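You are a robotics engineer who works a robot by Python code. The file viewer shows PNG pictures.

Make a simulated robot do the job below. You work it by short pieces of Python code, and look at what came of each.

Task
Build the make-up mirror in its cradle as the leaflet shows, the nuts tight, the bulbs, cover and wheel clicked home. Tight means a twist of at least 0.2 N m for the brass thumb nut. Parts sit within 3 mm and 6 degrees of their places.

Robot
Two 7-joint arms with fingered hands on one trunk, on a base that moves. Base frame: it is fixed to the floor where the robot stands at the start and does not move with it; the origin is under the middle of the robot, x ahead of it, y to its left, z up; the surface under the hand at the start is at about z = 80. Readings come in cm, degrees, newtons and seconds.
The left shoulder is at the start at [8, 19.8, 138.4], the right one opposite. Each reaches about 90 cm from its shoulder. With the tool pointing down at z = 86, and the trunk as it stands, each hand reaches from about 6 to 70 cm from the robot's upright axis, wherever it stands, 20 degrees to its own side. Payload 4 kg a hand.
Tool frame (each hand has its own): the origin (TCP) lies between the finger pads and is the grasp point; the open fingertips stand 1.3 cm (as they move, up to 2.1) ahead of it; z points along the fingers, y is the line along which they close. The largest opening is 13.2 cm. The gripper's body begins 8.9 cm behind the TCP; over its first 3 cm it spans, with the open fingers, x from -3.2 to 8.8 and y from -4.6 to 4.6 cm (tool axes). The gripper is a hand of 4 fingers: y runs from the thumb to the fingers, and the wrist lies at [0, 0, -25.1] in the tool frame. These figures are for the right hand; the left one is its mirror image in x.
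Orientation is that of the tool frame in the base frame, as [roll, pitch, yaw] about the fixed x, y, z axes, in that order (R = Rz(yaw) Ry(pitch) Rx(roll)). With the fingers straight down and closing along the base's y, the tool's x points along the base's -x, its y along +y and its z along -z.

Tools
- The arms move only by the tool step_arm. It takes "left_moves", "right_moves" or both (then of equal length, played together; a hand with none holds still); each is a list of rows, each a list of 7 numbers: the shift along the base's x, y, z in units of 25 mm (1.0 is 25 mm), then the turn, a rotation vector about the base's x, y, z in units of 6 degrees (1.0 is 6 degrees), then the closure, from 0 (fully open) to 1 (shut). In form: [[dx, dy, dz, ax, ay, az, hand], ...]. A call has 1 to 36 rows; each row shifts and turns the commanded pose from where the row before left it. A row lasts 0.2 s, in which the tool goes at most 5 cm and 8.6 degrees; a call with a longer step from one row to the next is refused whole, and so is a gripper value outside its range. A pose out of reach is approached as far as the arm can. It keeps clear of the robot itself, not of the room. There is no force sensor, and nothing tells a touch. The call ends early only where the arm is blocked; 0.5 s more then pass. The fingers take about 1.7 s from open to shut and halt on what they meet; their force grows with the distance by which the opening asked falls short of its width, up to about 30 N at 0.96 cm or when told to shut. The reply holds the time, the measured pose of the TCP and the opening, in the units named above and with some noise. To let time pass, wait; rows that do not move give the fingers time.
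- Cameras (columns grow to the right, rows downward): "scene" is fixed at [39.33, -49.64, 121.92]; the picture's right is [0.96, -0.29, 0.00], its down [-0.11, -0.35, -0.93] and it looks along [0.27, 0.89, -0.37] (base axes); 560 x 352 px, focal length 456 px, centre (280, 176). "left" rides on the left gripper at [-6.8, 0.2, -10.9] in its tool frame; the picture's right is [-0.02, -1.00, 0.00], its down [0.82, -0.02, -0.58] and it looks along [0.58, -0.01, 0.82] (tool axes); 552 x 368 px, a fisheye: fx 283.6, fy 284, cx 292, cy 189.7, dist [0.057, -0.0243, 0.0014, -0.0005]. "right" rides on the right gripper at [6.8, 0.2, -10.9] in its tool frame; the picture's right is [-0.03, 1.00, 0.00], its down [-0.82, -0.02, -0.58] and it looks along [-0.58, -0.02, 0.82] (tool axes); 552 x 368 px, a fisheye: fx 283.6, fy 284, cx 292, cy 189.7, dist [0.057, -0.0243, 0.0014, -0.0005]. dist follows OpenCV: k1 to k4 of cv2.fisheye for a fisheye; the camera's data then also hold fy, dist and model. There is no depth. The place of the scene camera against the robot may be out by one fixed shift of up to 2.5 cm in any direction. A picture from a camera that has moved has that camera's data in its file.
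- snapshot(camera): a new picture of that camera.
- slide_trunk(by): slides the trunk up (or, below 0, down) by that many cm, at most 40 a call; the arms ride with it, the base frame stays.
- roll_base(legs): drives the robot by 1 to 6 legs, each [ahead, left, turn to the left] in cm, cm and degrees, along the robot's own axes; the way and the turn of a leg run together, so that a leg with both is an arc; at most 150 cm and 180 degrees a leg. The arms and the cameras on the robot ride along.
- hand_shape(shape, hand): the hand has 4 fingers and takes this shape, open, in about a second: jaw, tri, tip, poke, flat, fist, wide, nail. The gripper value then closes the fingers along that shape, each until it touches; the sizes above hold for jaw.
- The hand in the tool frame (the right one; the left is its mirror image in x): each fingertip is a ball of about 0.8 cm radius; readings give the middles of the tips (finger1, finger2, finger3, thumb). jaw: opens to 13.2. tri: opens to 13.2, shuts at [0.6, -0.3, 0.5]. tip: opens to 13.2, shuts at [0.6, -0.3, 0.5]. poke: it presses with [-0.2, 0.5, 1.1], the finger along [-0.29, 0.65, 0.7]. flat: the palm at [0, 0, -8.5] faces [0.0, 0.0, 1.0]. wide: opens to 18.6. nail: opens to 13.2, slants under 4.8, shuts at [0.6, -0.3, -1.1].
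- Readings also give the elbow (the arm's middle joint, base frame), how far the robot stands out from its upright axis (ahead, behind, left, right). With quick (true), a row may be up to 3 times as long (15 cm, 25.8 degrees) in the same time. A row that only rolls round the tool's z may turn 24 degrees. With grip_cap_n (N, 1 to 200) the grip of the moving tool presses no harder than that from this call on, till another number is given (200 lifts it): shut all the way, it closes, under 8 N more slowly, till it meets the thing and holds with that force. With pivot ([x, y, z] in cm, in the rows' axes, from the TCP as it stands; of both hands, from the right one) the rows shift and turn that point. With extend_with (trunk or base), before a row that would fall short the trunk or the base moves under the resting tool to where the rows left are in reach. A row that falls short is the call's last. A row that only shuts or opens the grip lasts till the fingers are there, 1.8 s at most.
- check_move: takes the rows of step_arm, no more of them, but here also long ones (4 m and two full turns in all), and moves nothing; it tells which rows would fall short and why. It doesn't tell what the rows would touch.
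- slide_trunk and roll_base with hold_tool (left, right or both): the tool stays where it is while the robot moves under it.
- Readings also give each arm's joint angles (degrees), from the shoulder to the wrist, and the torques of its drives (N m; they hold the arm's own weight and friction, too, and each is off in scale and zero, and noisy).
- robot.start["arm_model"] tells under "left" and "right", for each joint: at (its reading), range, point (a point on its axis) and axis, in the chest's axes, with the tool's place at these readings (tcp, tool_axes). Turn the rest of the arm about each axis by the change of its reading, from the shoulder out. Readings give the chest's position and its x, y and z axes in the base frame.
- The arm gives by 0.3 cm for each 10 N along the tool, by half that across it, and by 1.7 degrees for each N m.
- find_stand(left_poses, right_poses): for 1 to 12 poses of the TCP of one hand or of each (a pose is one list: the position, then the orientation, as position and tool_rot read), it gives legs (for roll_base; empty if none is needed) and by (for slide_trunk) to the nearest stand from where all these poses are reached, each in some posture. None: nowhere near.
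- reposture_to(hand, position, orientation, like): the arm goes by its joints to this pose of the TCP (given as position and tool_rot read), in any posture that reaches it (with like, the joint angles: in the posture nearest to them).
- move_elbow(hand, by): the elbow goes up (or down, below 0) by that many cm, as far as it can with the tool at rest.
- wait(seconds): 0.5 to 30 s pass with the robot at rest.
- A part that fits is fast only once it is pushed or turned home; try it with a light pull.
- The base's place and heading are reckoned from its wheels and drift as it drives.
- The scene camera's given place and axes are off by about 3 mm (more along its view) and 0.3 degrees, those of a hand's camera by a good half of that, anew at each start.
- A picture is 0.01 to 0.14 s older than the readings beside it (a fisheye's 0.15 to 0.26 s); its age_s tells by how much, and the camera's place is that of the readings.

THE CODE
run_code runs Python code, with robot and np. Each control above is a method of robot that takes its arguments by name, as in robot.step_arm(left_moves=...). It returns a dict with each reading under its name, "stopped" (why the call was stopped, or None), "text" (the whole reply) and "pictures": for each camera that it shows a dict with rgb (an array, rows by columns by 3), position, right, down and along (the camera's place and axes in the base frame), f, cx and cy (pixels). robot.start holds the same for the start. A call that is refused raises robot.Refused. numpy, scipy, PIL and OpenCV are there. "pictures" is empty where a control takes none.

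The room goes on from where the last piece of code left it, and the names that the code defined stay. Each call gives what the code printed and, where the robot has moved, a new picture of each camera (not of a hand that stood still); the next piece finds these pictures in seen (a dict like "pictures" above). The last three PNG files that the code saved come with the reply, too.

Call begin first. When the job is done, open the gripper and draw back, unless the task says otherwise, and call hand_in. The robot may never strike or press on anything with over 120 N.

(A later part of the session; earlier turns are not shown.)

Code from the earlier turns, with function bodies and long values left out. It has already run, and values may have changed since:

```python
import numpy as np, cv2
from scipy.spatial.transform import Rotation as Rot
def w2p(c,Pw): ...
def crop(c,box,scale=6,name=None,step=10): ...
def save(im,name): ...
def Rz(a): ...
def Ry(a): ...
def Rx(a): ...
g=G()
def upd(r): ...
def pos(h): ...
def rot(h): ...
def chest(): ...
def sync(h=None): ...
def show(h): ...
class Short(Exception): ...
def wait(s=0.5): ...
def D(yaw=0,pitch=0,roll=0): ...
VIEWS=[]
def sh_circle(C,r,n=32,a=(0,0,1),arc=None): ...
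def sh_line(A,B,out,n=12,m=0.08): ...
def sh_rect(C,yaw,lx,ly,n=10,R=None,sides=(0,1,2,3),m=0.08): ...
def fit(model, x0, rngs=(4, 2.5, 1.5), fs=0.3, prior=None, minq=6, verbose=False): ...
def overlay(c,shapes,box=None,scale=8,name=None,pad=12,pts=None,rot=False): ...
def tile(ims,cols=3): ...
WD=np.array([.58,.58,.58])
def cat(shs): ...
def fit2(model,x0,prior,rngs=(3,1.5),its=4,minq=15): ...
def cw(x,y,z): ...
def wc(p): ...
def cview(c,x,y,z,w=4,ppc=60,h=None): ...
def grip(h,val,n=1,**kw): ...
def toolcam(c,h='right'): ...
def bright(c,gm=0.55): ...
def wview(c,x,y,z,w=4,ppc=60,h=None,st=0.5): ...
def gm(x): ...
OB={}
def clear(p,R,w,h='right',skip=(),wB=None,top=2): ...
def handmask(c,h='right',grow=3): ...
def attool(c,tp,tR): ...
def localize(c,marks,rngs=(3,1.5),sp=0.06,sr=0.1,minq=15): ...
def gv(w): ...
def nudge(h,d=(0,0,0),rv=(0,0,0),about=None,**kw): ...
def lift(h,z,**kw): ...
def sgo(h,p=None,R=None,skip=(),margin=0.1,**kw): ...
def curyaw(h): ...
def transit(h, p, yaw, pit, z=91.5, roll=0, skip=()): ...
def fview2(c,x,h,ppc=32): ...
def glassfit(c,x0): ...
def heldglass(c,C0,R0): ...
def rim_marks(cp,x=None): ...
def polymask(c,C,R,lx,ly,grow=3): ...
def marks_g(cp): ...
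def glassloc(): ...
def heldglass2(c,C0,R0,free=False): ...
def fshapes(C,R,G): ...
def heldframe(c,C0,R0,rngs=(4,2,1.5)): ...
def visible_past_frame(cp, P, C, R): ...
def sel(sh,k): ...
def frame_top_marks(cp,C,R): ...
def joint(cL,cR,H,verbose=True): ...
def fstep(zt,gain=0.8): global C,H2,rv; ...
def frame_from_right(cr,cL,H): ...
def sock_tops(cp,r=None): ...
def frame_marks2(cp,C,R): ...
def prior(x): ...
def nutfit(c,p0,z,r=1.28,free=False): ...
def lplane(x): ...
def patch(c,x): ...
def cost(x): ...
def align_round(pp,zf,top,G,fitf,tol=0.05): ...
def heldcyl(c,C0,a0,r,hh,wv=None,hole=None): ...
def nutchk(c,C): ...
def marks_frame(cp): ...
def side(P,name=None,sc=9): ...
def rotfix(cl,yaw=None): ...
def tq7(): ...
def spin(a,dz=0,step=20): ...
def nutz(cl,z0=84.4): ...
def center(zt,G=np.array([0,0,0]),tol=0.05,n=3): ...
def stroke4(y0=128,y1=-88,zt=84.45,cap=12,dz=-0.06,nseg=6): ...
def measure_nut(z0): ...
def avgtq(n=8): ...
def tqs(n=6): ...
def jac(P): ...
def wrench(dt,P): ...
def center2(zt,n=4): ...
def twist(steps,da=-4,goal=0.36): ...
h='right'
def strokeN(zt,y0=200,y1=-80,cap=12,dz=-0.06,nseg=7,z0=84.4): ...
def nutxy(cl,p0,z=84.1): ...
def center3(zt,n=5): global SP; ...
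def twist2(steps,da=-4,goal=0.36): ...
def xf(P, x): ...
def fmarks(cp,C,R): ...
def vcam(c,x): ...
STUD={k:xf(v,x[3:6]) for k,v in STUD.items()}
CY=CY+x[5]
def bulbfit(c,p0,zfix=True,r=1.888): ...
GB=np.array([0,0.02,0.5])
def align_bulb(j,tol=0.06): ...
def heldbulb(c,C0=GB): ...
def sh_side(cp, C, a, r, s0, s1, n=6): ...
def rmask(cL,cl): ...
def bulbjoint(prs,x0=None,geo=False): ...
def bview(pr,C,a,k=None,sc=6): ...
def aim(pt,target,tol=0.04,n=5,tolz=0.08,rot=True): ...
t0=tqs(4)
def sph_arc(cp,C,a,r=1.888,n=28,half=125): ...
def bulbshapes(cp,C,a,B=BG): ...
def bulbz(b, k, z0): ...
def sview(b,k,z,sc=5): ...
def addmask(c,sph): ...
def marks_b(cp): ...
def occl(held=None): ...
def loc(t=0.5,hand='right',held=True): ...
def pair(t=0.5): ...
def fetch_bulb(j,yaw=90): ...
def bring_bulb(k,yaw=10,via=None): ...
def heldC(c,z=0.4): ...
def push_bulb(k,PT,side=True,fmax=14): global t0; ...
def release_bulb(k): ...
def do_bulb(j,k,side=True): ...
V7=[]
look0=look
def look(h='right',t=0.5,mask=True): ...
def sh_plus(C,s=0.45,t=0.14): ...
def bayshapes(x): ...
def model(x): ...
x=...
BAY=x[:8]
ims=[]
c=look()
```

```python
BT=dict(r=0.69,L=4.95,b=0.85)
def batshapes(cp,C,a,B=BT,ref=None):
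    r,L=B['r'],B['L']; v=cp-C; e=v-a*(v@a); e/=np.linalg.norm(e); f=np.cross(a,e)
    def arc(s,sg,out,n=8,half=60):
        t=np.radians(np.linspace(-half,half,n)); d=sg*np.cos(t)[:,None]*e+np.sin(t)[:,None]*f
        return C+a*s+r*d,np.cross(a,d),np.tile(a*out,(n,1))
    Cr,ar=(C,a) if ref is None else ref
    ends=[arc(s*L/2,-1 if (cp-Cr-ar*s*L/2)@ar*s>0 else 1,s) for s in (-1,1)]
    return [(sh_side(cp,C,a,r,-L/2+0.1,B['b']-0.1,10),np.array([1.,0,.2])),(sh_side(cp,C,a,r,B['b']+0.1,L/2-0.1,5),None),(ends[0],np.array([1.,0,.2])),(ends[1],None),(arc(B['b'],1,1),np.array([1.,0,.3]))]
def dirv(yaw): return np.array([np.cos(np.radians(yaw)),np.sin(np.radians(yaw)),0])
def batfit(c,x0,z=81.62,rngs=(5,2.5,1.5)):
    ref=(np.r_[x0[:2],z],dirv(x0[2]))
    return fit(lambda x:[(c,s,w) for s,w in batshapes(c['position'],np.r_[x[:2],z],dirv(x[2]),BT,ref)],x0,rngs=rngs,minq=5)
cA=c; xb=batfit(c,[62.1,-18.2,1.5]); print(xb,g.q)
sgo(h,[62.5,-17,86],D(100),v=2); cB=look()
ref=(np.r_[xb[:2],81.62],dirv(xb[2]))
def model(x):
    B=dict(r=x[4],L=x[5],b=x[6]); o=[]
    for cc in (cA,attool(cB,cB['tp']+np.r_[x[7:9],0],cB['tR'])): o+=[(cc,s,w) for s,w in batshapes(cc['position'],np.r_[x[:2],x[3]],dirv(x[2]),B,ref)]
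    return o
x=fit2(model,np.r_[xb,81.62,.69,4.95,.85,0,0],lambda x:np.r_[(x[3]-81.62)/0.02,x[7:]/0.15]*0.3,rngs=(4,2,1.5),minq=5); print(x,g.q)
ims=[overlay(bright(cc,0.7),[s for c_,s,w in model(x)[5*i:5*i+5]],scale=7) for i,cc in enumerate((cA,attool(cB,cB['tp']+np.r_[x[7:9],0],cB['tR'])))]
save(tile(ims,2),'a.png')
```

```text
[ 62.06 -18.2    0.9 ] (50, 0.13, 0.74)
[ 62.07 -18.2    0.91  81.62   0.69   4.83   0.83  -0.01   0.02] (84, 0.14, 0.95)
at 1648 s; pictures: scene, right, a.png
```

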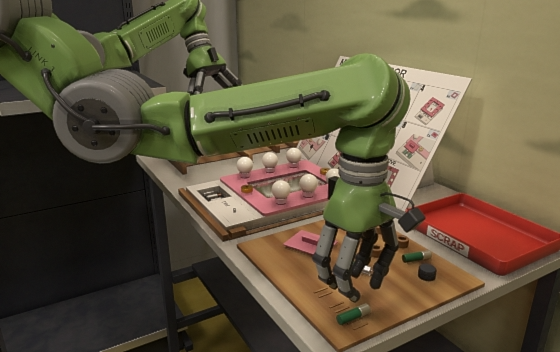

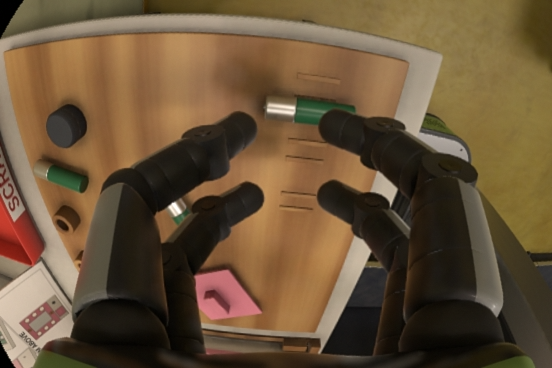

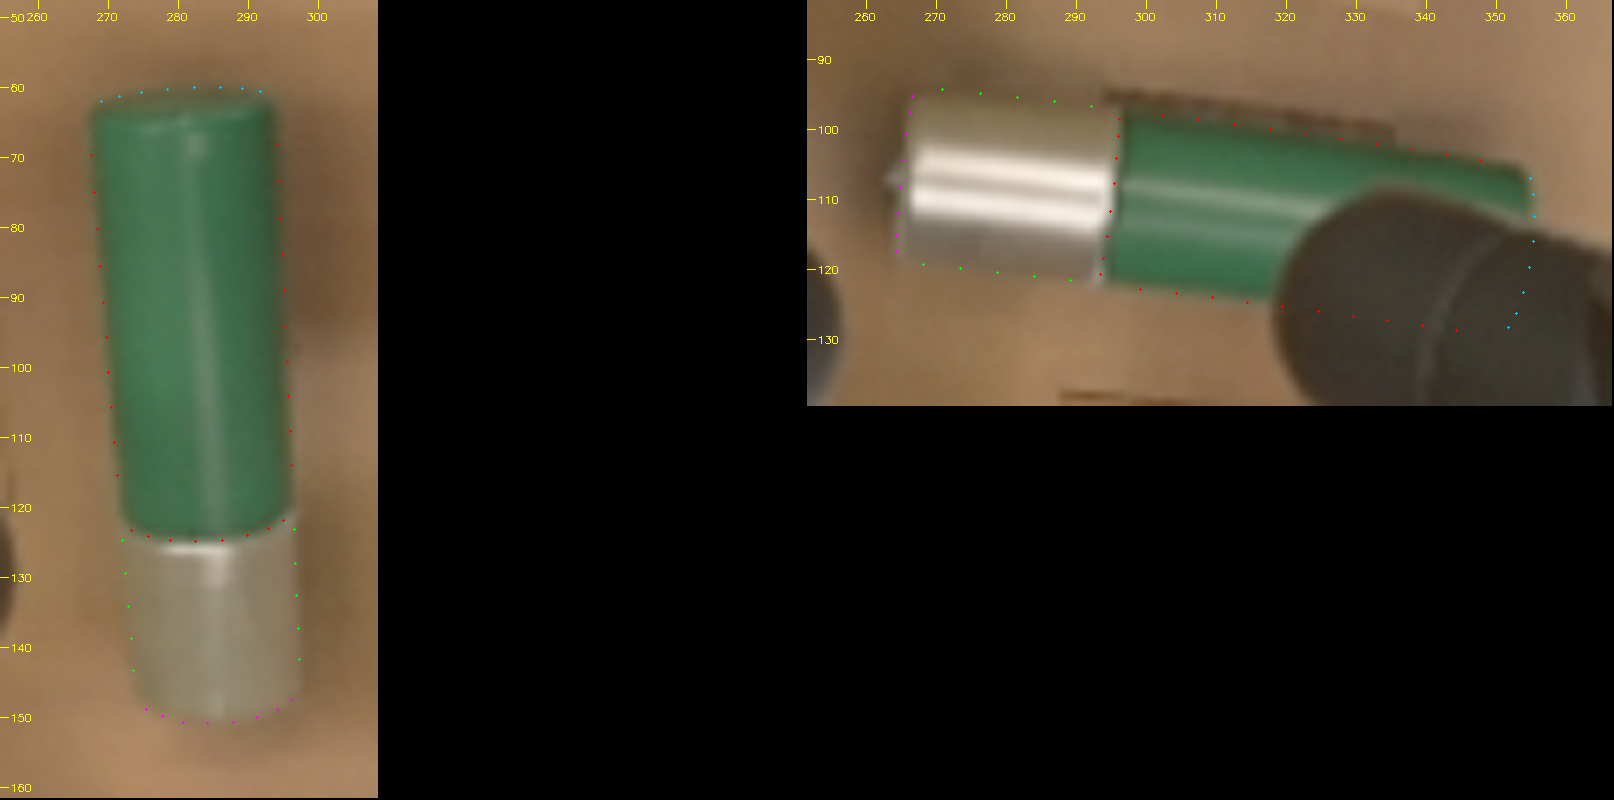

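```python
BT.update(L=4.83,b=0.83)
def toolyaw(R): return np.degrees(np.arctan2(-R[0,1],R[1,1]))
def wrap(a): return (a+180)%360-180
def align_bat(xb,flip=False,du=0.085,zt=81.78):
    xb=np.array(xb,float); x0=xb.copy()
    for dz in (1.3,0.5,0,0,0,0,0):
        c=look(); xb=batfit(c,xb); q=g.q; assert np.linalg.norm(xb[:2]-x0[:2])<0.5 and abs(xb[2]-x0[2])<6,xb
        d=np.r_[xb[:2],zt+dz]+du*dirv(xb[2])-(c['tp']+c['tR']@GB); rv=rotfix(c)*0.5; rv[2]=wrap(xb[2]+(180 if flip else 0)-toolyaw(c['tR'])); print('  pick',(xb-x0).round(2),d.round(2),q,rv.round(1))
        if dz==0 and np.linalg.norm(d[:2])<0.08 and abs(d[2])<0.06 and abs(rv[2])<1: break
        nudge(h,d,rv,about=GB,v=0.8)
    return c,xb
def heldbat(c,x0):
    # x: centre (tool), yaw, pitch of the axis in the tool frame
    tc=toolcam(c); tc['mask']=handmask(c,grow=1); x0=np.array(x0,float)
    ax=lambda x:Rz(x[3])@Ry(x[4])@[1,0,0]; ref=(x0[:3],ax(x0))
    x=fit2(lambda x:[(tc,s,w) for s,w in batshapes(tc['position'],x[:3],ax(x),BT,ref)],x0,lambda x:(x-x0)/[.3,.3,.04,5,0.5]*0.3,rngs=(3,2,1.5),minq=4)
    g.im=overlay(bright(tc,0.6),[s for s,w in batshapes(tc['position'],x[:3],ax(x),BT,ref)],(230,80,350,240),4)
    return x
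def pick_bat(i,xb,flip=False,du=0.085):
    c,xb=align_bat(xb,flip,du); Cw=np.r_[xb[:2],81.62]; C=c['tR'].T@(Cw-c['tp']); x0=np.r_[C,0 if flip else 180,0]
    im0=crop(bright(c,0.6),(230,80,350,240),4)
    grip(h,1.0,grip_cap_n=10); wait(1.0); OB.pop('bat%d'%i,None); nudge(h,[0,0,1.0],v=0.4); c=look(); x=heldbat(c,x0); print('held',x0,x,g.q,c['tips'])
    save(tile([im0,g.im],2),'a.png'); return x
xb=x[:3]; grip(h,gv(2.0)); sgo(h,[62.3,-18.1,85],D(1),v=2)
HB=pick_bat(0,xb,du=-0.15)
```

```text
pick [-0.08  0.02  0.1 ] [-0.95 -0.29 -1.21] (51, 0.23, 0.9) [-0.1 -0.  -0.1]
  pick [-0.02 -0.02  0.05] [-0.   -0.08 -1.13] (50, 0.25, 0.88) [-0.1 -0.  -0.2]
  pick [-0.03  0.06 -0.31] [-0.04  0.01 -0.29] (47, 0.23, 0.81) [-0.1 -0.1 -0.4]
  pick [-0.02 -0.01 -0.27] [-0.03 -0.01  0.04] (46, 0.15, 0.87) [0.1 0.  0.4]
held [ -0.12   0.02   0.63 180.     0.  ] [ -0.16   0.06   0.67 179.7   -0.16] (32, 0.21, 0.75) [[ 1.85  1.35  0.49]
 [-1.78  1.34  0.46]
 [-1.75 -1.16  0.51]
 [ 1.74 -1.13  0.49]]
at 1659 s; pictures: scene, right, a.png
```

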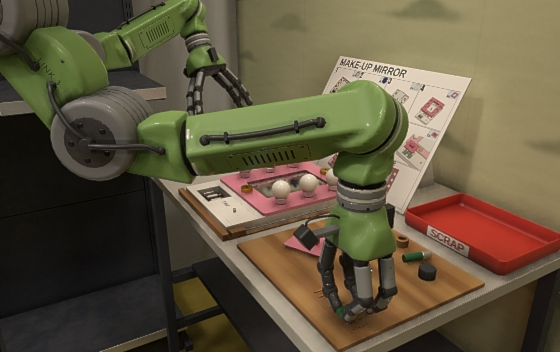

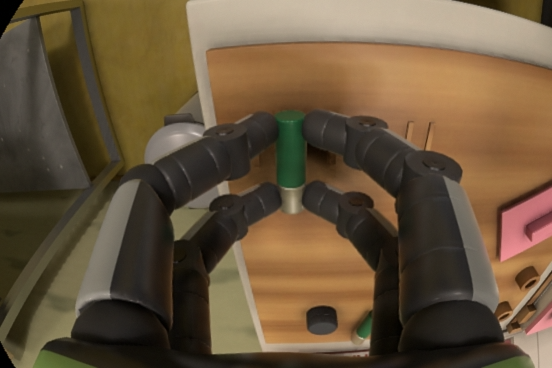

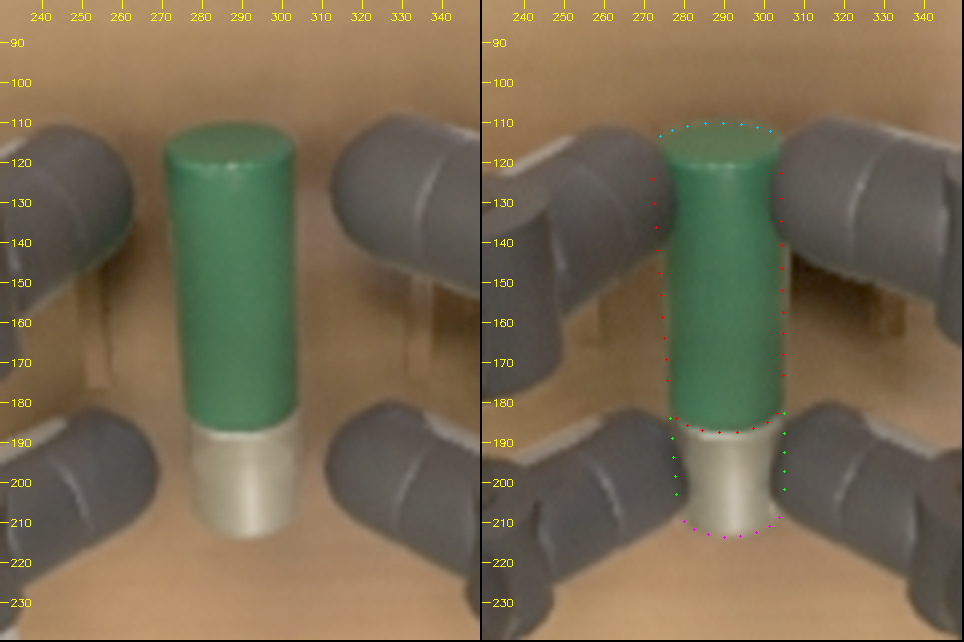

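```python
BX,BY,ZD=BAY[0],BAY[1],82.22
def marks_bay(cp): return marks_frame(cp)+[(sh_rect(cw(BX,BY,82.26),CY,BAY[2],BAY[3],10),WD),(sh_circle(np.r_[STUD['N'][:2],84.1],0.33,12),None)]
g.extra=[]
def loc(t=0.5,hand='right',held=True):
    c=look(hand,t=t); hm=c['mask']; s=[q for q in occl(None)[:-1]]+[(np.r_[STUD['N'][:2],83.2],1.0)]*0+[(pos('right')+g.off+rot('right')@p,r) for p,r in g.extra]
    addmask(c,s); cl=localize(c,marks_bay,minq=10); cl['mask']=hm; return cl
def aimR(pt,target,Rt,tol=0.05,n=5,tolz=0.08,tolr=0.8):
    for it in range(n+1):
        cl=loc(); d=np.asarray(target)-(cl['tp']+cl['tR']@pt); rv=Rot.from_matrix(Rt@cl['tR'].T).as_rotvec(degrees=True)
        print('  aim',d.round(2),rv.round(1),g.q,cl['dx'][:3].round(2))
        if (np.linalg.norm(d[:2])<tol and abs(d[2])<tolz and np.linalg.norm(rv)<tolr) or it==n: break
        nudge(h,d,rv*0.8,about=pt,v=0.6)
    return cl
def batpt(x): return x[:3]+0.085*(Rz(x[3])@[1,0,0])
def bring_bat(x,dy,yaw,roll,via=()):
    g.extra=[(x[:3]+[s,0,0],0.7) for s in np.linspace(-2.2,2.2,7)]
    lift(h,86,v=1.0)
    for p,yw in via: sgo(h,np.r_[p,86],D(yw),v=1.2,w=4); c=look(); x=heldbat(c,x); print('held',x,g.q)
    T=cw(BX,BY+dy,85.0); R=Rx(roll)@D(yaw+CY); pt=batpt(x); sgo(h,T-R@pt,R,v=1.2,w=4); c=look(); x=heldbat(c,x); print('held',x,g.q,c['tips'][:,1]); im=g.im
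    pt=batpt(x); R=Rx(roll)@D(yaw+CY+wrap(2*x[3])/2); T[2]=83.45
    cl=aimR(pt,T,R); g.im=im; return x,cl,R
HB,cl,Rb=bring_bat(HB,2.2,0,12,via=[([62,2],0)])
cL=loc(0,'left'); u=w2p(cL,cw(BX,BY,82.3))
save(tile([overlay(bright(cl,0.6),[sh_rect(cw(BX,BY,82.26),CY,BAY[2],BAY[3],10)],(170,70,380,250),4),crop(bright(cL,0.7),(u[0]-50,u[1]-40,u[0]+50,u[1]+50),8)[::-1,::-1]],2),'a.png')
```

```text
held [ -0.13   0.07   0.67 180.72  -0.05] (35, 0.1, 0.89)
held [ -0.15   0.11   0.69 182.09  -0.28] (26, 0.16, 0.88) [ 1.35  1.27 -1.16 -1.13]
  aim [-0.56 -0.34 -1.32] [-0.3 -0.7  2.3] (35, 0.05, 1.0) [-0.04  0.14  0.03]
  aim [ 0.03  0.01 -0.07] [ 0.4 -0.   0.5] (30, 0.11, 1.0) [-0.02  0.04  0.03]
at 1673 s; pictures: scene, right, a.png
```

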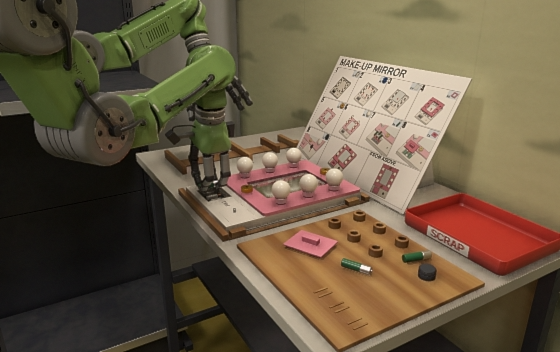

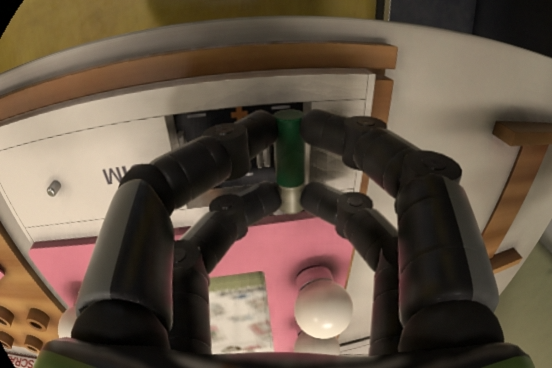

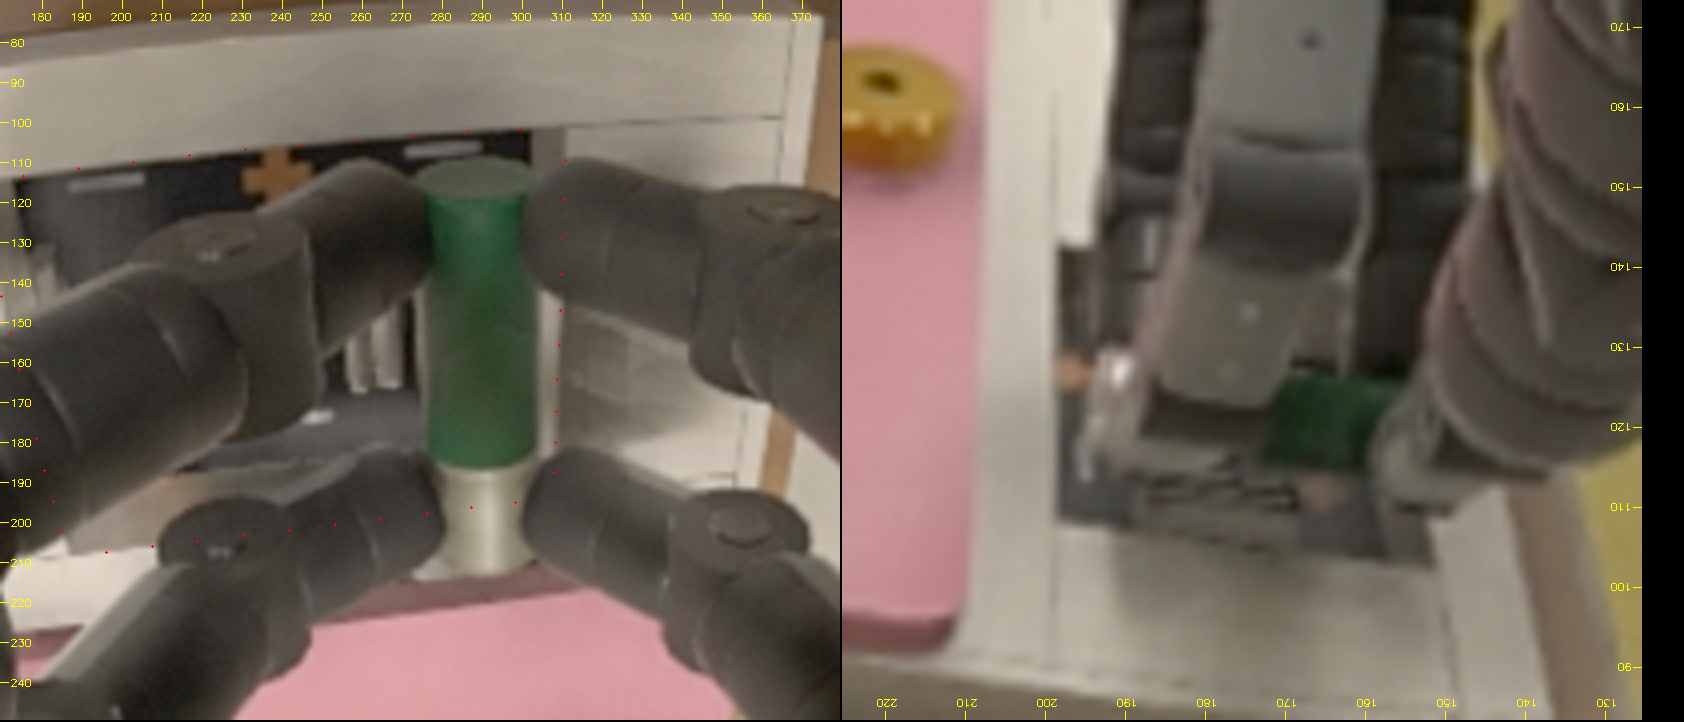

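```python
def lower_bat(x,dy,cl,zmin=81.45):
    global t0
    pt=batpt(x); t0=tqs(3); T=cw(BX,BY+dy,0); P=cl['tp']+cl['tR']@pt
    for i in range(12):
        d=T-P; nudge(h,np.r_[d[:2]*0.6,-(0.4 if i==0 else 0.18)],v=0.4)
        w=wrench(tqs(2)-t0,P); cl=loc(0); P=cl['tp']+cl['tR']@pt; print(i,(wc(P)-[BX,BY+dy,0]).round(2),'F',w[:3].round(1),cl['tips'][:,2],g.q)
        if -w[2]>2.2 or P[2]<zmin+0.1: break
    return cl
cl=lower_bat(HB,2.2,cl); x2=heldbat(cl,HB); print(x2,g.q)
cL=loc(0,'left'); u=w2p(cL,cw(BX,BY,82.3))
save(tile([overlay(bright(cl,0.6),[sh_rect(cw(BX,BY,82.26),CY,BAY[2],BAY[3],10)],(170,70,380,250),4),crop(bright(cL,0.7),(u[0]-50,u[1]-40,u[0]+50,u[1]+50),8)[::-1,::-1]],2),'a.png')
```

```text
0 [-0.07 -0.05 83.04] F [-0.2 -0.2  0.4] [0.39 0.55 0.49 0.49] (25, 0.07, 0.96)
1 [-0.03 -0.06 82.86] F [ 0.1  0.  -0.8] [0.39 0.55 0.49 0.49] (26, 0.15, 1.0)
2 [-0.04 -0.06 82.74] F [ 0.3  0.6 -0.9] [0.44 0.55 0.48 0.49] (26, 0.12, 0.96)
3 [ 0.06 -0.   82.6 ] F [-0.3  0.2 -0.5] [0.44 0.55 0.48 0.49] (26, 0.11, 1.0)
4 [ 0.05  0.   82.55] F [-0.2  1.4 -3.9] [0.41 0.55 0.48 0.49] (26, 0.11, 1.0)
[ -0.13   0.11   0.69 182.63  -0.31] (23, 0.21, 1.0)
at 1682 s; pictures: scene, right, a.png
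```

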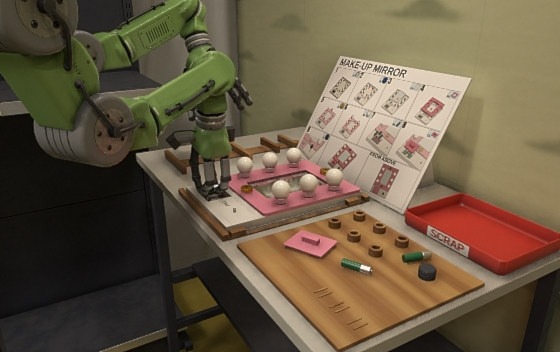

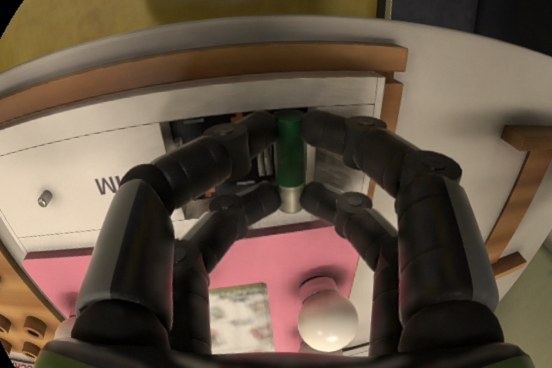

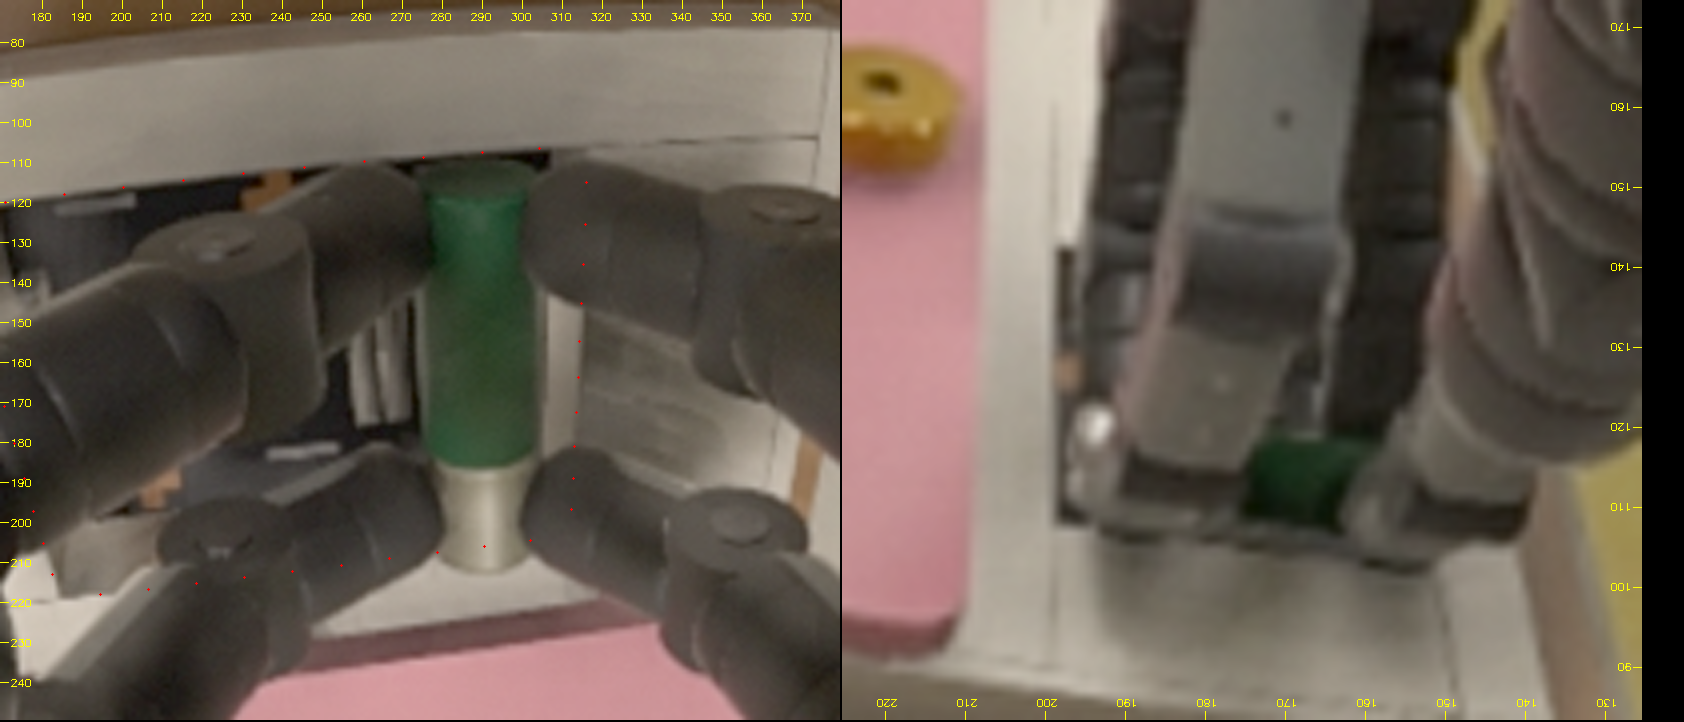

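```python
def release_bat(w=2.0):
    nudge(h,[0,0,0.15],v=0.4); grip(h,gv(w),n=3); wait(0.5); c1=look(t=0); nudge(h,[0,0,3.0],v=0.8); g.extra=[]
    sgo(h,cw(BX+1.5,BY,88.5),D(0),v=1.5); cl=loc()
    save(tile([crop(bright(c1,0.6),(190,80,370,240),4),cview(bright(cl,0.6),BX,BY,81.4,9,80,8)],2),'a.png'); return cl
cl=release_bat()
x=batfit(cl,np.r_[cw(BX-0.085,BY+2.2,0)[:2],CY],81.38); print(wc(np.r_[x[:2],0])-[BX,BY,0],x[2]-CY,g.q)
```

```text
[-0.16  2.07  0.  ] 2.026966462578767 (30, 0.3, 0.67)
at 1688 s; pictures: scene, right, a.png
```

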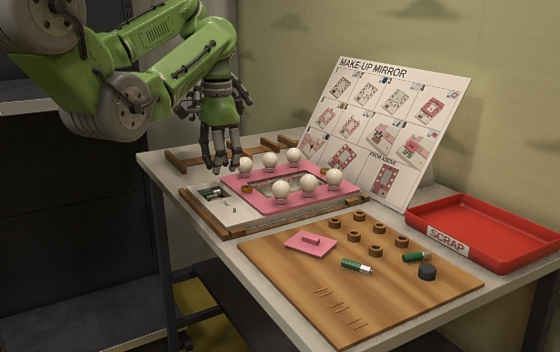

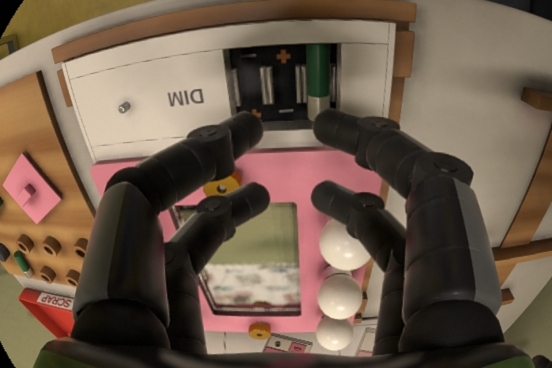

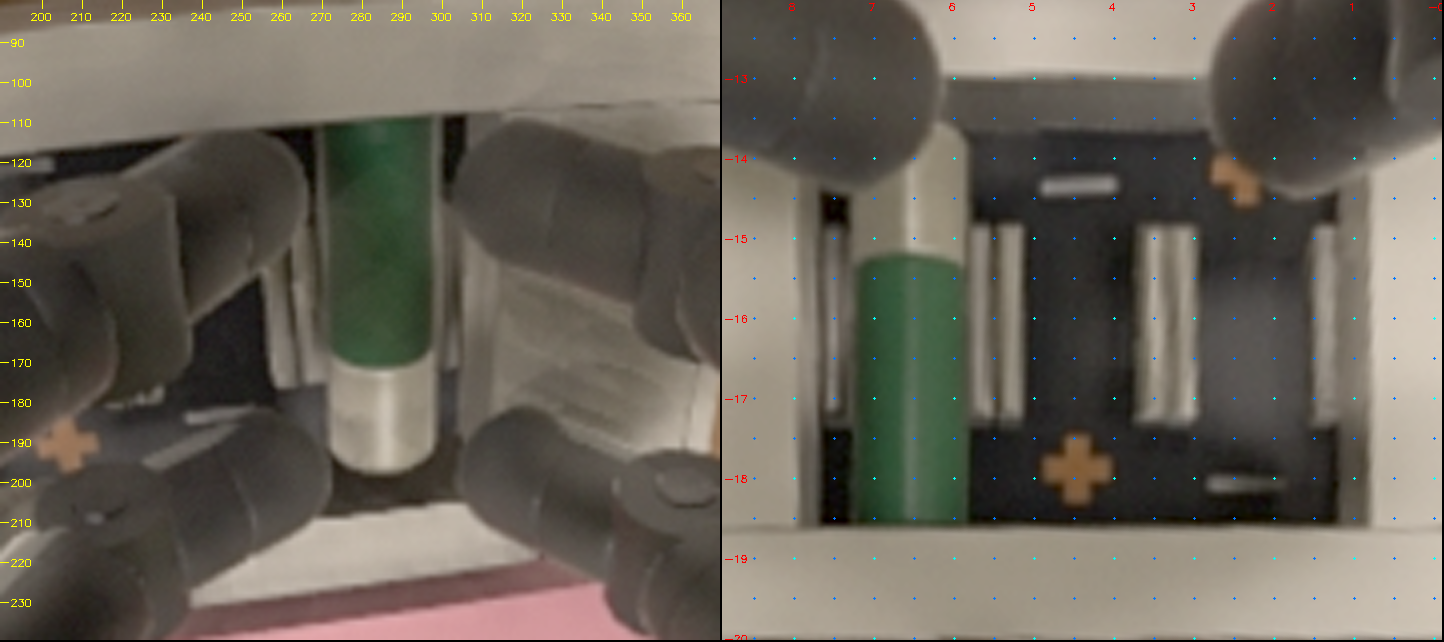

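```python
def goto_bat(xb,flip=False,w=2.1):
    grip(h,gv(w)); yaw=xb[2]+(180 if flip else 0)
    print('clear',clear([xb[0],xb[1],82.3],D(yaw),w,skip=('bat',),top=3))
    lift(h,89,v=2); sgo(h,[62,5,89],D((curyaw(h)+yaw)/2),v=2.5); sgo(h,[xb[0],xb[1],89],D(yaw),v=2.5); sgo(h,[xb[0],xb[1],85.5],v=1.5)
    c=look(); x=batfit(c,xb,rngs=(7,4,2,1.5)); print(x,g.q)
    overlay(bright(c,0.7),[s for s,w in batshapes(c['position'],np.r_[x[:2],81.62],dirv(x[2]))],name='b.png',scale=5,pad=25); return x
xb=goto_bat([80.6,-11.6,-12])
```

```text
clear [(0.39, 'wheel'), (0.56, 'bst3'), (1.97, 'bst0')]
[ 80.26 -11.59 -12.72] (53, 0.21, 0.89)
at 1695 s; pictures: scene, right, b.png
```

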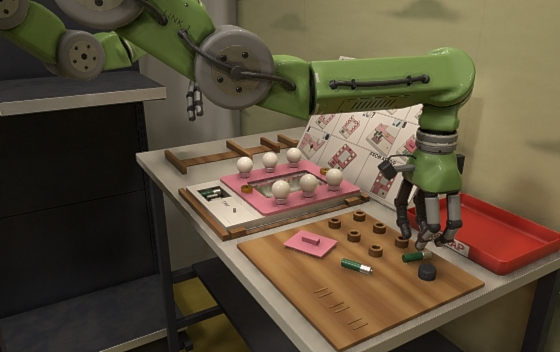

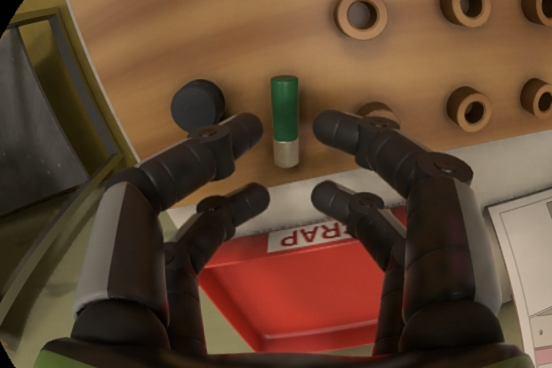

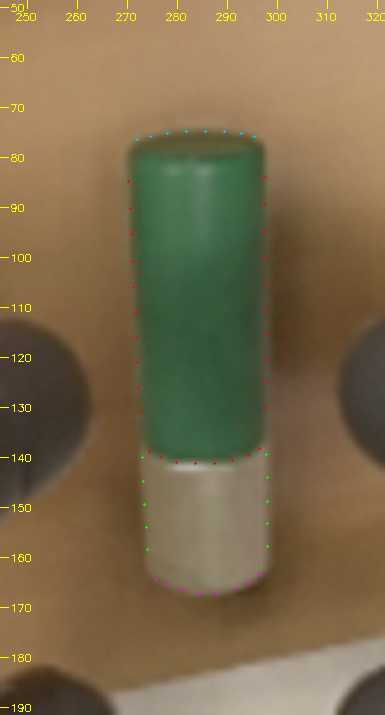

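```python
print(clear([xb[0],xb[1],82.28],D(xb[2]),2.1,skip=('bat',),top=3))
HB=pick_bat(2,xb,du=0.05)
assert g.q[0]>15 and abs(HB[1])<0.3
HB,cl,Rb=bring_bat(HB,-2.2,0,-12,via=[([71,-10],-5),([62,4],0)])
cl=lower_bat(HB,-2.2,cl); x2=heldbat(cl,HB); print(x2,g.q)
overlay(bright(cl,0.6),[sh_rect(cw(BX,BY,82.26),CY,BAY[2],BAY[3],10)],(200,70,420,250),4,'b.png')
```

```text
[(0.41, 'wheel'), (0.53, 'bst3'), (1.69, 'bst0')]
  pick [-0.    0.    0.05] [-0.83 -0.04 -1.59] (54, 0.16, 0.87) [-0.1 -0.1 -0.8]
  pick [0.02 0.15 0.18] [ 0.1   0.06 -0.97] (53, 0.32, 0.66) [0.  0.  0.4]
  pick [0.03 0.05 0.29] [-0.03 -0.1  -0.45] (50, 0.27, 0.84) [-0.  -0.1  0.1]
  pick [-0.04  0.12  0.56] [-0.01 -0.03 -0.03] (49, 0.29, 0.73) [ 0.  -0.   0.3]
held [  0.05  -0.01   0.69 180.     0.  ] [ -0.09   0.     0.71 184.2   -0.2 ] (8, 0.13, 0.75) [[ 1.81  0.76  0.61]
 [-1.78  0.54  0.5 ]
 [-1.83 -1.02  0.52]
 [ 1.77 -0.73  0.62]]
Traceback (most recent call last):
  File "code146", line 3, in <module>
    assert g.q[0]>15 and abs(HB[1])<0.3
           ^^^^^^^^^^^^^^^^^^^^^^^^^^^^
AssertionError
at 1704 s; pictures: scene, right, a.png
```

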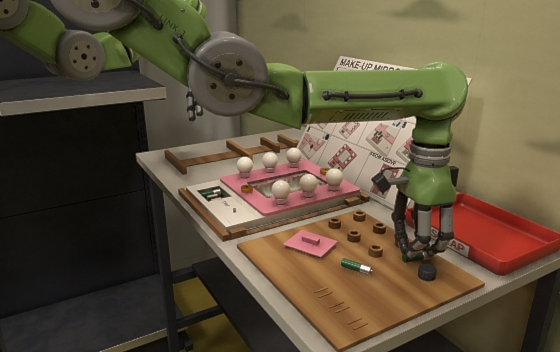

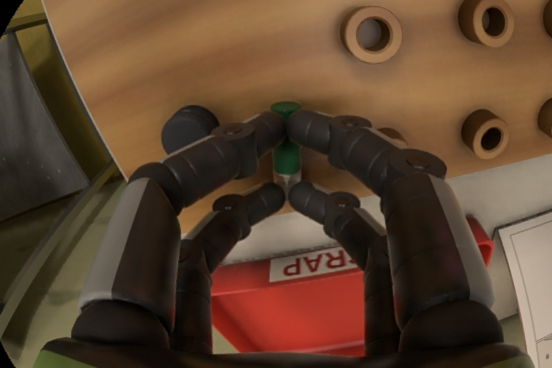

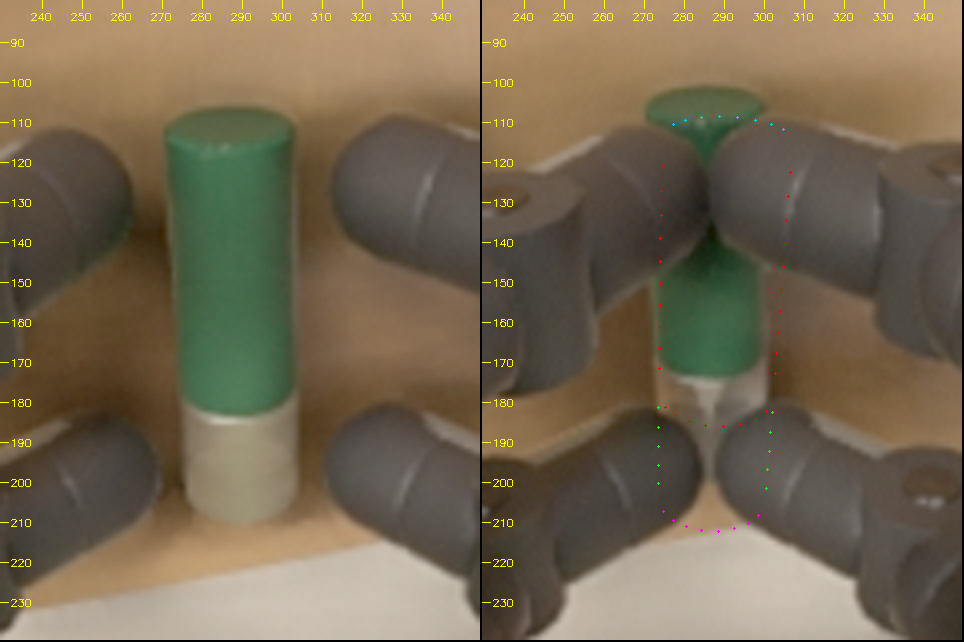

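```python
nudge(h,[0,0,0.6],v=0.5); grip(h,gv(2.1)); wait(0.5)
def batfit3(c,x0,z=81.62):
    ref=(np.r_[x0[:2],z],dirv(x0[2]))
    return fit(lambda x:[(c,s,w) for s,w in batshapes(c['position'],np.r_[x[:2],x[3]],dirv(x[2]),BT,ref)],np.r_[x0[:3],z],rngs=(5,2.5,1.5),minq=5)
c=look(); x3=batfit3(c,xb); print(x3,g.sd,g.q)
for cc in VIEWS[-6:-2]:
    cc=attool(cc,cc['tp']+g.off,cc['tR']); print(batfit3(cc,xb),g.q,cc['tp'])
def touch_down(step=0.12,n=8,f=1.8):
    t=tqs(3); P=pos(h)
    for i in range(n):
        nudge(h,[0,0,-step],v=0.4); w=wrench(tqs(2)-t,P); c=look(t=0); print('   touch',c['tp'][2].round(2),w[:3].round(1))
        if -w[2]>f: return c
    raise Short('no touch')
c,xb=align_bat(x3[:3],du=0.05,zt=82.0)
c=touch_down(); print(batfit3(c,xb),g.q,c['tp']); crop(bright(c,0.6),(200,80,380,240),4,'a.png')
```

```text
[ 80.32 -11.58 -12.85  81.57] [0.01 0.01 0.25 0.03] (53, 0.24, 0.77)
[ 80.27 -11.59 -12.64  81.6 ] (54, 0.18, 0.87) [ 81.14 -11.58  85.17]
[ 80.26 -11.43 -12.74  81.68] (49, 0.23, 0.71) [ 80.23 -11.53  83.75]
[ 80.31 -11.55 -12.45  81.59] (50, 0.25, 0.84) [ 80.37 -11.48  82.73]
[ 80.26 -11.47 -12.86  81.55] (53, 0.26, 0.75) [ 80.27 -11.47  82.31]
  pick [-0.02  0.   -0.19] [ 0.06 -0.09 -0.06] (49, 0.27, 0.82) [-0.  -0.  -0.6]
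  pick [ 0.02  0.   -0.03] [-0.08 -0.01 -0.83] (54, 0.29, 0.72) [-0.  -0.1  0. ]
  pick [0.   0.01 1.23] [-0.03  0.05 -0.41] (44, 0.29, 0.75) [ 0.  -0.   1.3]
  pick [-0.03 -0.06  0.52] [ 0.07 -0.02 -0.08] (47, 0.28, 0.89) [-0.  -0.1 -0.3]
  pick [-0.08 -0.05  0.58] [-0.08  0.    0.09] (49, 0.29, 0.76) [-0.  -0.1 -0.3]
  pick [-0.03 -0.02 -0.49] [ 0.04  0.06 -0.04] (44, 0.25, 0.73) [ 0.1  0.1 -0.9]
   touch 82.51 [-0.4  0.   0.3]
   touch 82.3 [-0.1  0.3 -0.6]
   touch 82.28 [-0.5  0.1 -0.3]
   touch 82.27 [-1.1 -0.2 -4.3]
[ 80.37 -11.62 -12.6   81.62] (52, 0.25, 0.71) [ 80.33 -11.6   82.27]
at 1720 s; pictures: scene, right, a.png
```

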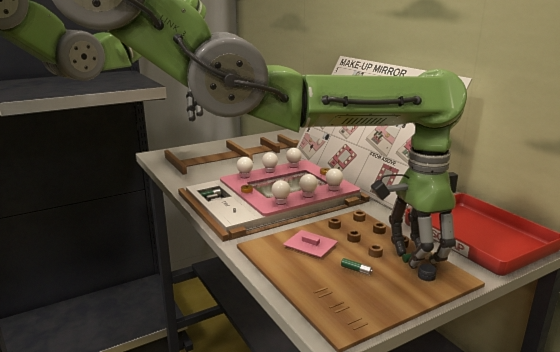

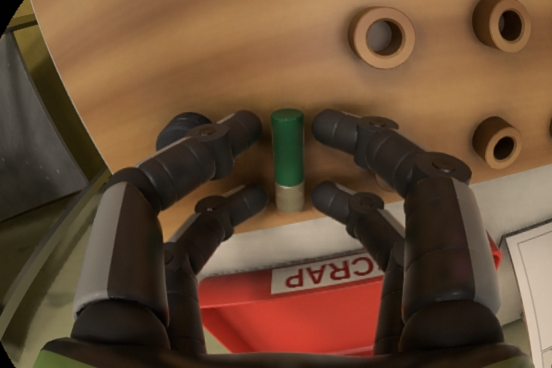

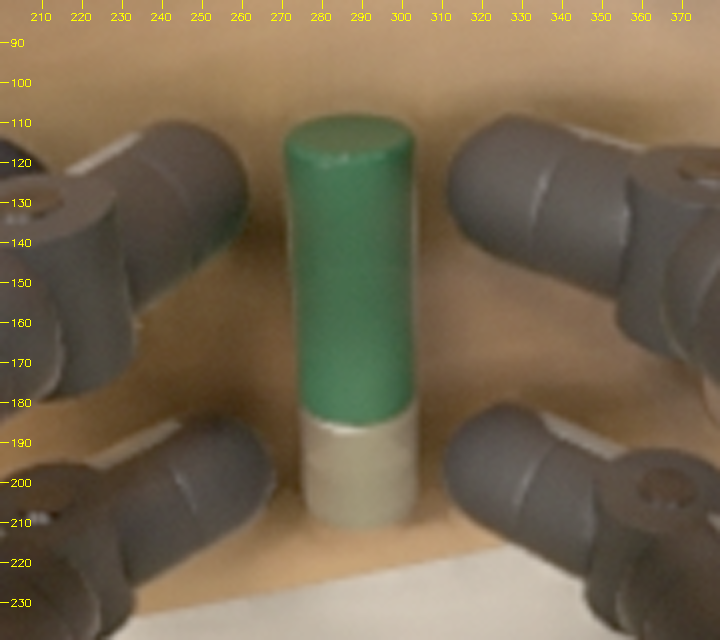

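```python
C=c['tR'].T@(np.r_[80.37,-11.62,81.62]-c['tp']); x0=np.r_[C,180,0]; t0=tqs(2)
grip(h,1.0,grip_cap_n=6); wait(1.0); c1=look(); print(c1['tips'],c1['tp'],wrench(tqs(2)-t0,pos(h))); x1=heldbat(c1,x0); print(x0,x1,g.q); im1=g.im
ims=[im1]
if c1['tips'][0,1]-c1['tips'][3,1]>2.2:
    nudge(h,[0,0,0.8],v=0.4); c2=look(); x2=heldbat(c2,x1); print(x2,g.q,c2['tips']); ims.append(g.im)
save(tile(ims,2),'a.png')
```

```text
[[ 1.83  1.3   0.43]
 [-1.81  1.24  0.46]
 [-1.73 -1.33  0.58]
 [ 1.78 -1.14  0.51]] [ 80.31 -11.61  82.24] [ 0.81  0.43  1.68 -0.04]
[ -0.04  -0.01   0.65 180.     0.  ] [ -0.09   0.02   0.62 181.51   0.16] (33, 0.28, 0.73)
[ -0.1    0.06   0.63 182.65   0.08] (28, 0.2, 0.96) [[ 1.83  1.3   0.43]
 [-1.81  1.24  0.46]
 [-1.73 -1.33  0.58]
 [ 1.78 -1.14  0.51]]
at 1726 s; pictures: scene, right, a.png
```

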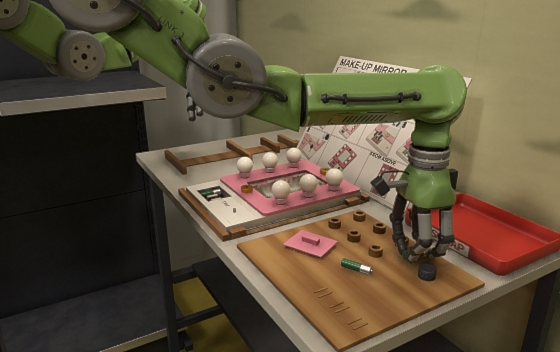

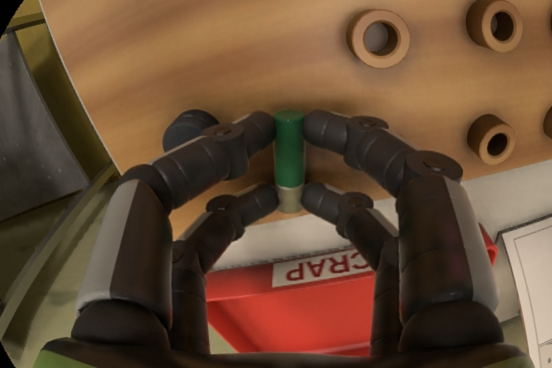

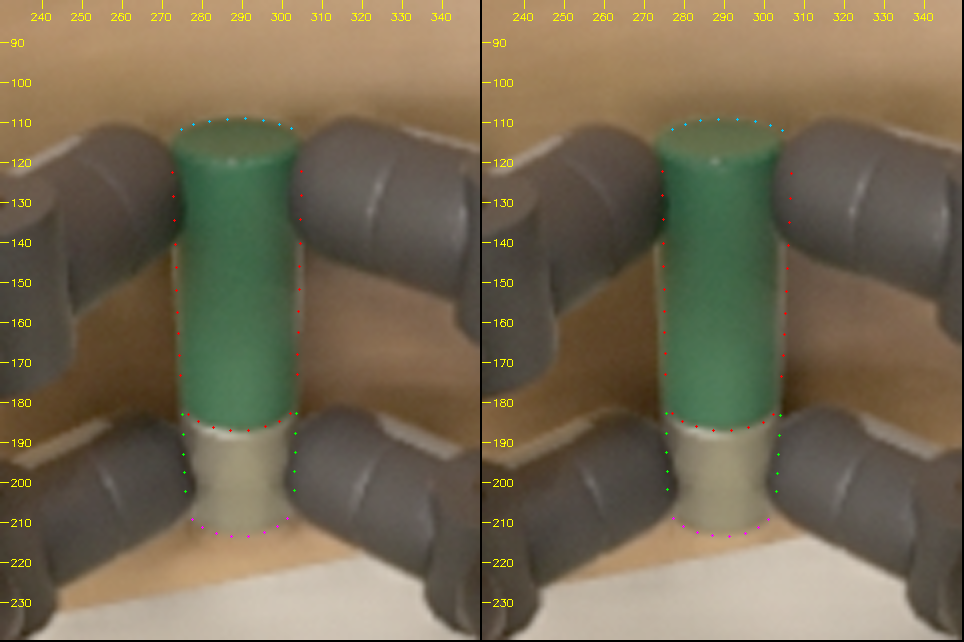

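```python
OB.pop('bat2',None)
def bring_bat(x,dy,yaw,roll,via=(),z=85.2):
    g.extra=[(x[:3]+[s,0,0],0.7) for s in np.linspace(-2.2,2.2,7)]
    lift(h,z,v=0.8)
    for p,yw in via:
        sgo(h,np.r_[p,z],D(yw),v=1.0,w=4); c=look(); x=heldbat(c,x); print('held',x,g.q,c['tips'][:,1]); assert c['tips'][0,1]-c['tips'][3,1]>2.2 and c['tips'][1,1]-c['tips'][2,1]>2.2
    T=cw(BX,BY+dy,z-0.6); R=Rx(roll)@D(yaw+CY); pt=batpt(x); sgo(h,T-R@pt,R,v=1.0,w=4); c=look(); x=heldbat(c,x); print('held',x,g.q,c['tips'][:,1]); im=g.im
    assert c['tips'][0,1]-c['tips'][3,1]>2.2
    pt=batpt(x); R=Rx(roll)@D(yaw+CY+0.6*wrap(2*x[3])/2); T[2]=83.45
    cl=aimR(pt,T,R); g.im=im; return x,cl,R
HB,cl,Rb=bring_bat(x2,-2.2,0,-12,via=[([71,-10],-5),([62,4],0)])
cl=lower_bat(HB,-2.2,cl); x2=heldbat(cl,HB); print(x2,g.q)
overlay(bright(cl,0.6),[sh_rect(cw(BX,BY,82.26),CY,BAY[2],BAY[3],10)],(200,70,420,250),4,'b.png')
```

```text
held [ -0.12   0.04   0.66 181.17  -0.31] (30, 0.14, 0.87) [ 1.3   1.28 -1.33 -1.14]
held [ -0.08   0.03   0.63 180.9   -0.3 ] (33, 0.1, 0.82) [ 1.3   1.28 -1.33 -1.14]
held [ -0.14  -0.01   0.69 180.05  -0.63] (28, 0.17, 0.89) [ 1.3   1.28 -1.33 -1.14]
  aim [-0.54 -0.18 -0.82] [ 0.1 -0.2  0.4] (51, 0.13, 0.92) [-0.03  0.06  0.04]
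  aim [-0.03  0.02  0.03] [-0.3  0.  -0.1] (44, 0.16, 0.95) [-0.08  0.05  0.  ]
0 [ 0.01  0.04 82.97] F [-0.4 -0.1  0.5] [0.43 0.54 0.58 0.51] (40, 0.22, 0.88)
1 [-0.03  0.08 82.78] F [-0.2 -0.  -0.3] [0.43 0.54 0.42 0.35] (37, 0.2, 0.84)
2 [-0.01 -0.   82.64] F [-1.5 -0.9  0.1] [0.43 0.54 0.53 0.35] (35, 0.13, 0.86)
3 [ 0.06  0.01 82.47] F [-0.4 -0.4 -1.9] [0.43 0.54 0.52 0.35] (38, 0.23, 0.76)
4 [ 0.06  0.02 82.45] F [-1.9 -0.5 -3.9] [0.43 0.54 0.52 0.35] (37, 0.2, 0.84)
[ -0.13   0.     0.7  178.84  -0.58] (22, 0.22, 0.77)
at 1751 s; pictures: scene, right, b.png
```

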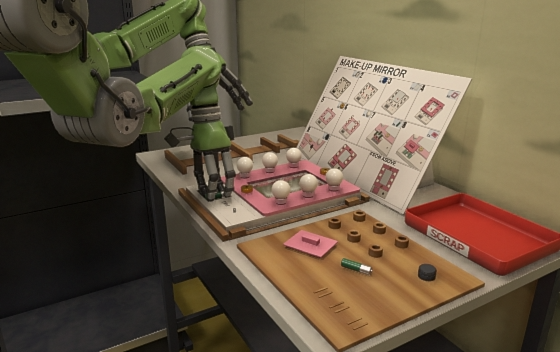

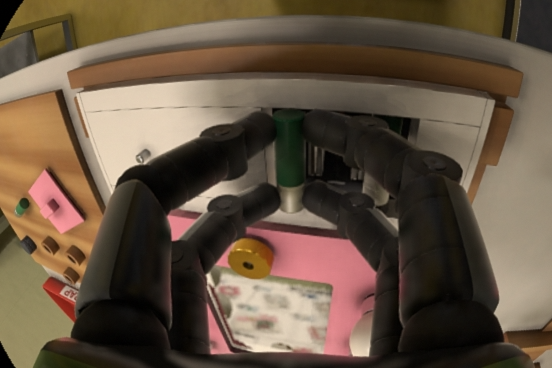

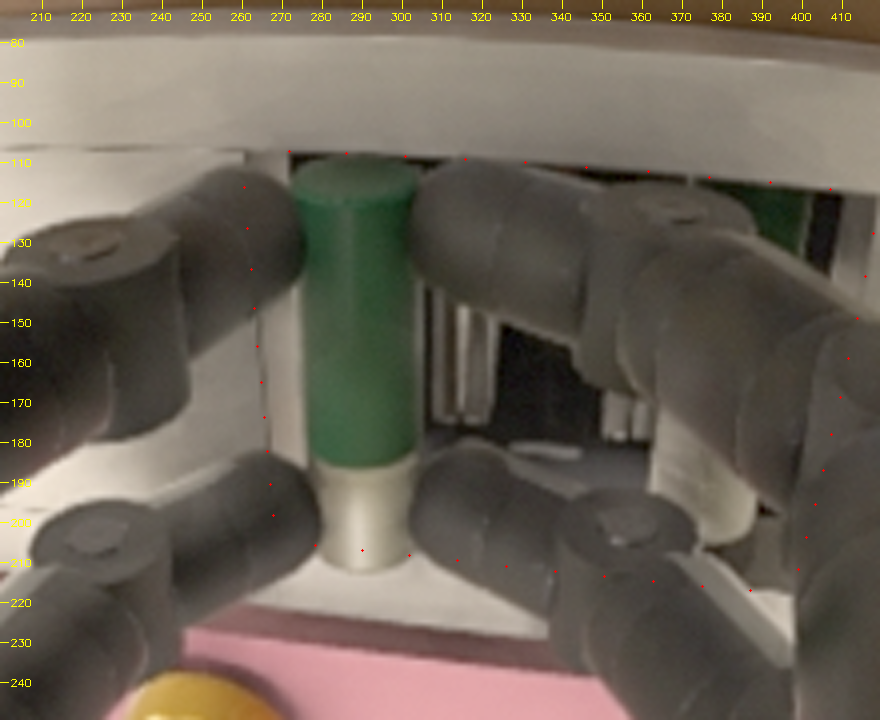

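```python
cl=release_bat()
x=batfit(cl,np.r_[cw(BX-0.085,BY-2.2,0)[:2],CY],81.38); print(wc(np.r_[x[:2],0])-[BX,BY,0],x[2]-CY,g.q)
xb=goto_bat([69.6,-9.1,-64],flip=True); show(h)
```

```text
[-0.14 -2.19  0.  ] 3.016146522153934 (26, 0.34, 0.81)
clear [(1.84, 'bst0'), (3.57, 'cover'), (4.0, 'bst1')]
[ 69.63  -9.16 -61.82] (44, 0.29, 0.73)
right t 1764.5 pos [70.32 -9.18 85.29] rv [  0.03   0.27 115.9 ] w 2.03 q [15.9, -4.8, 42.4, 60.6, 138.0, 121.5, -84.2] chest z 137.63
at 1765 s; pictures: scene, right, a.png, b.png
```

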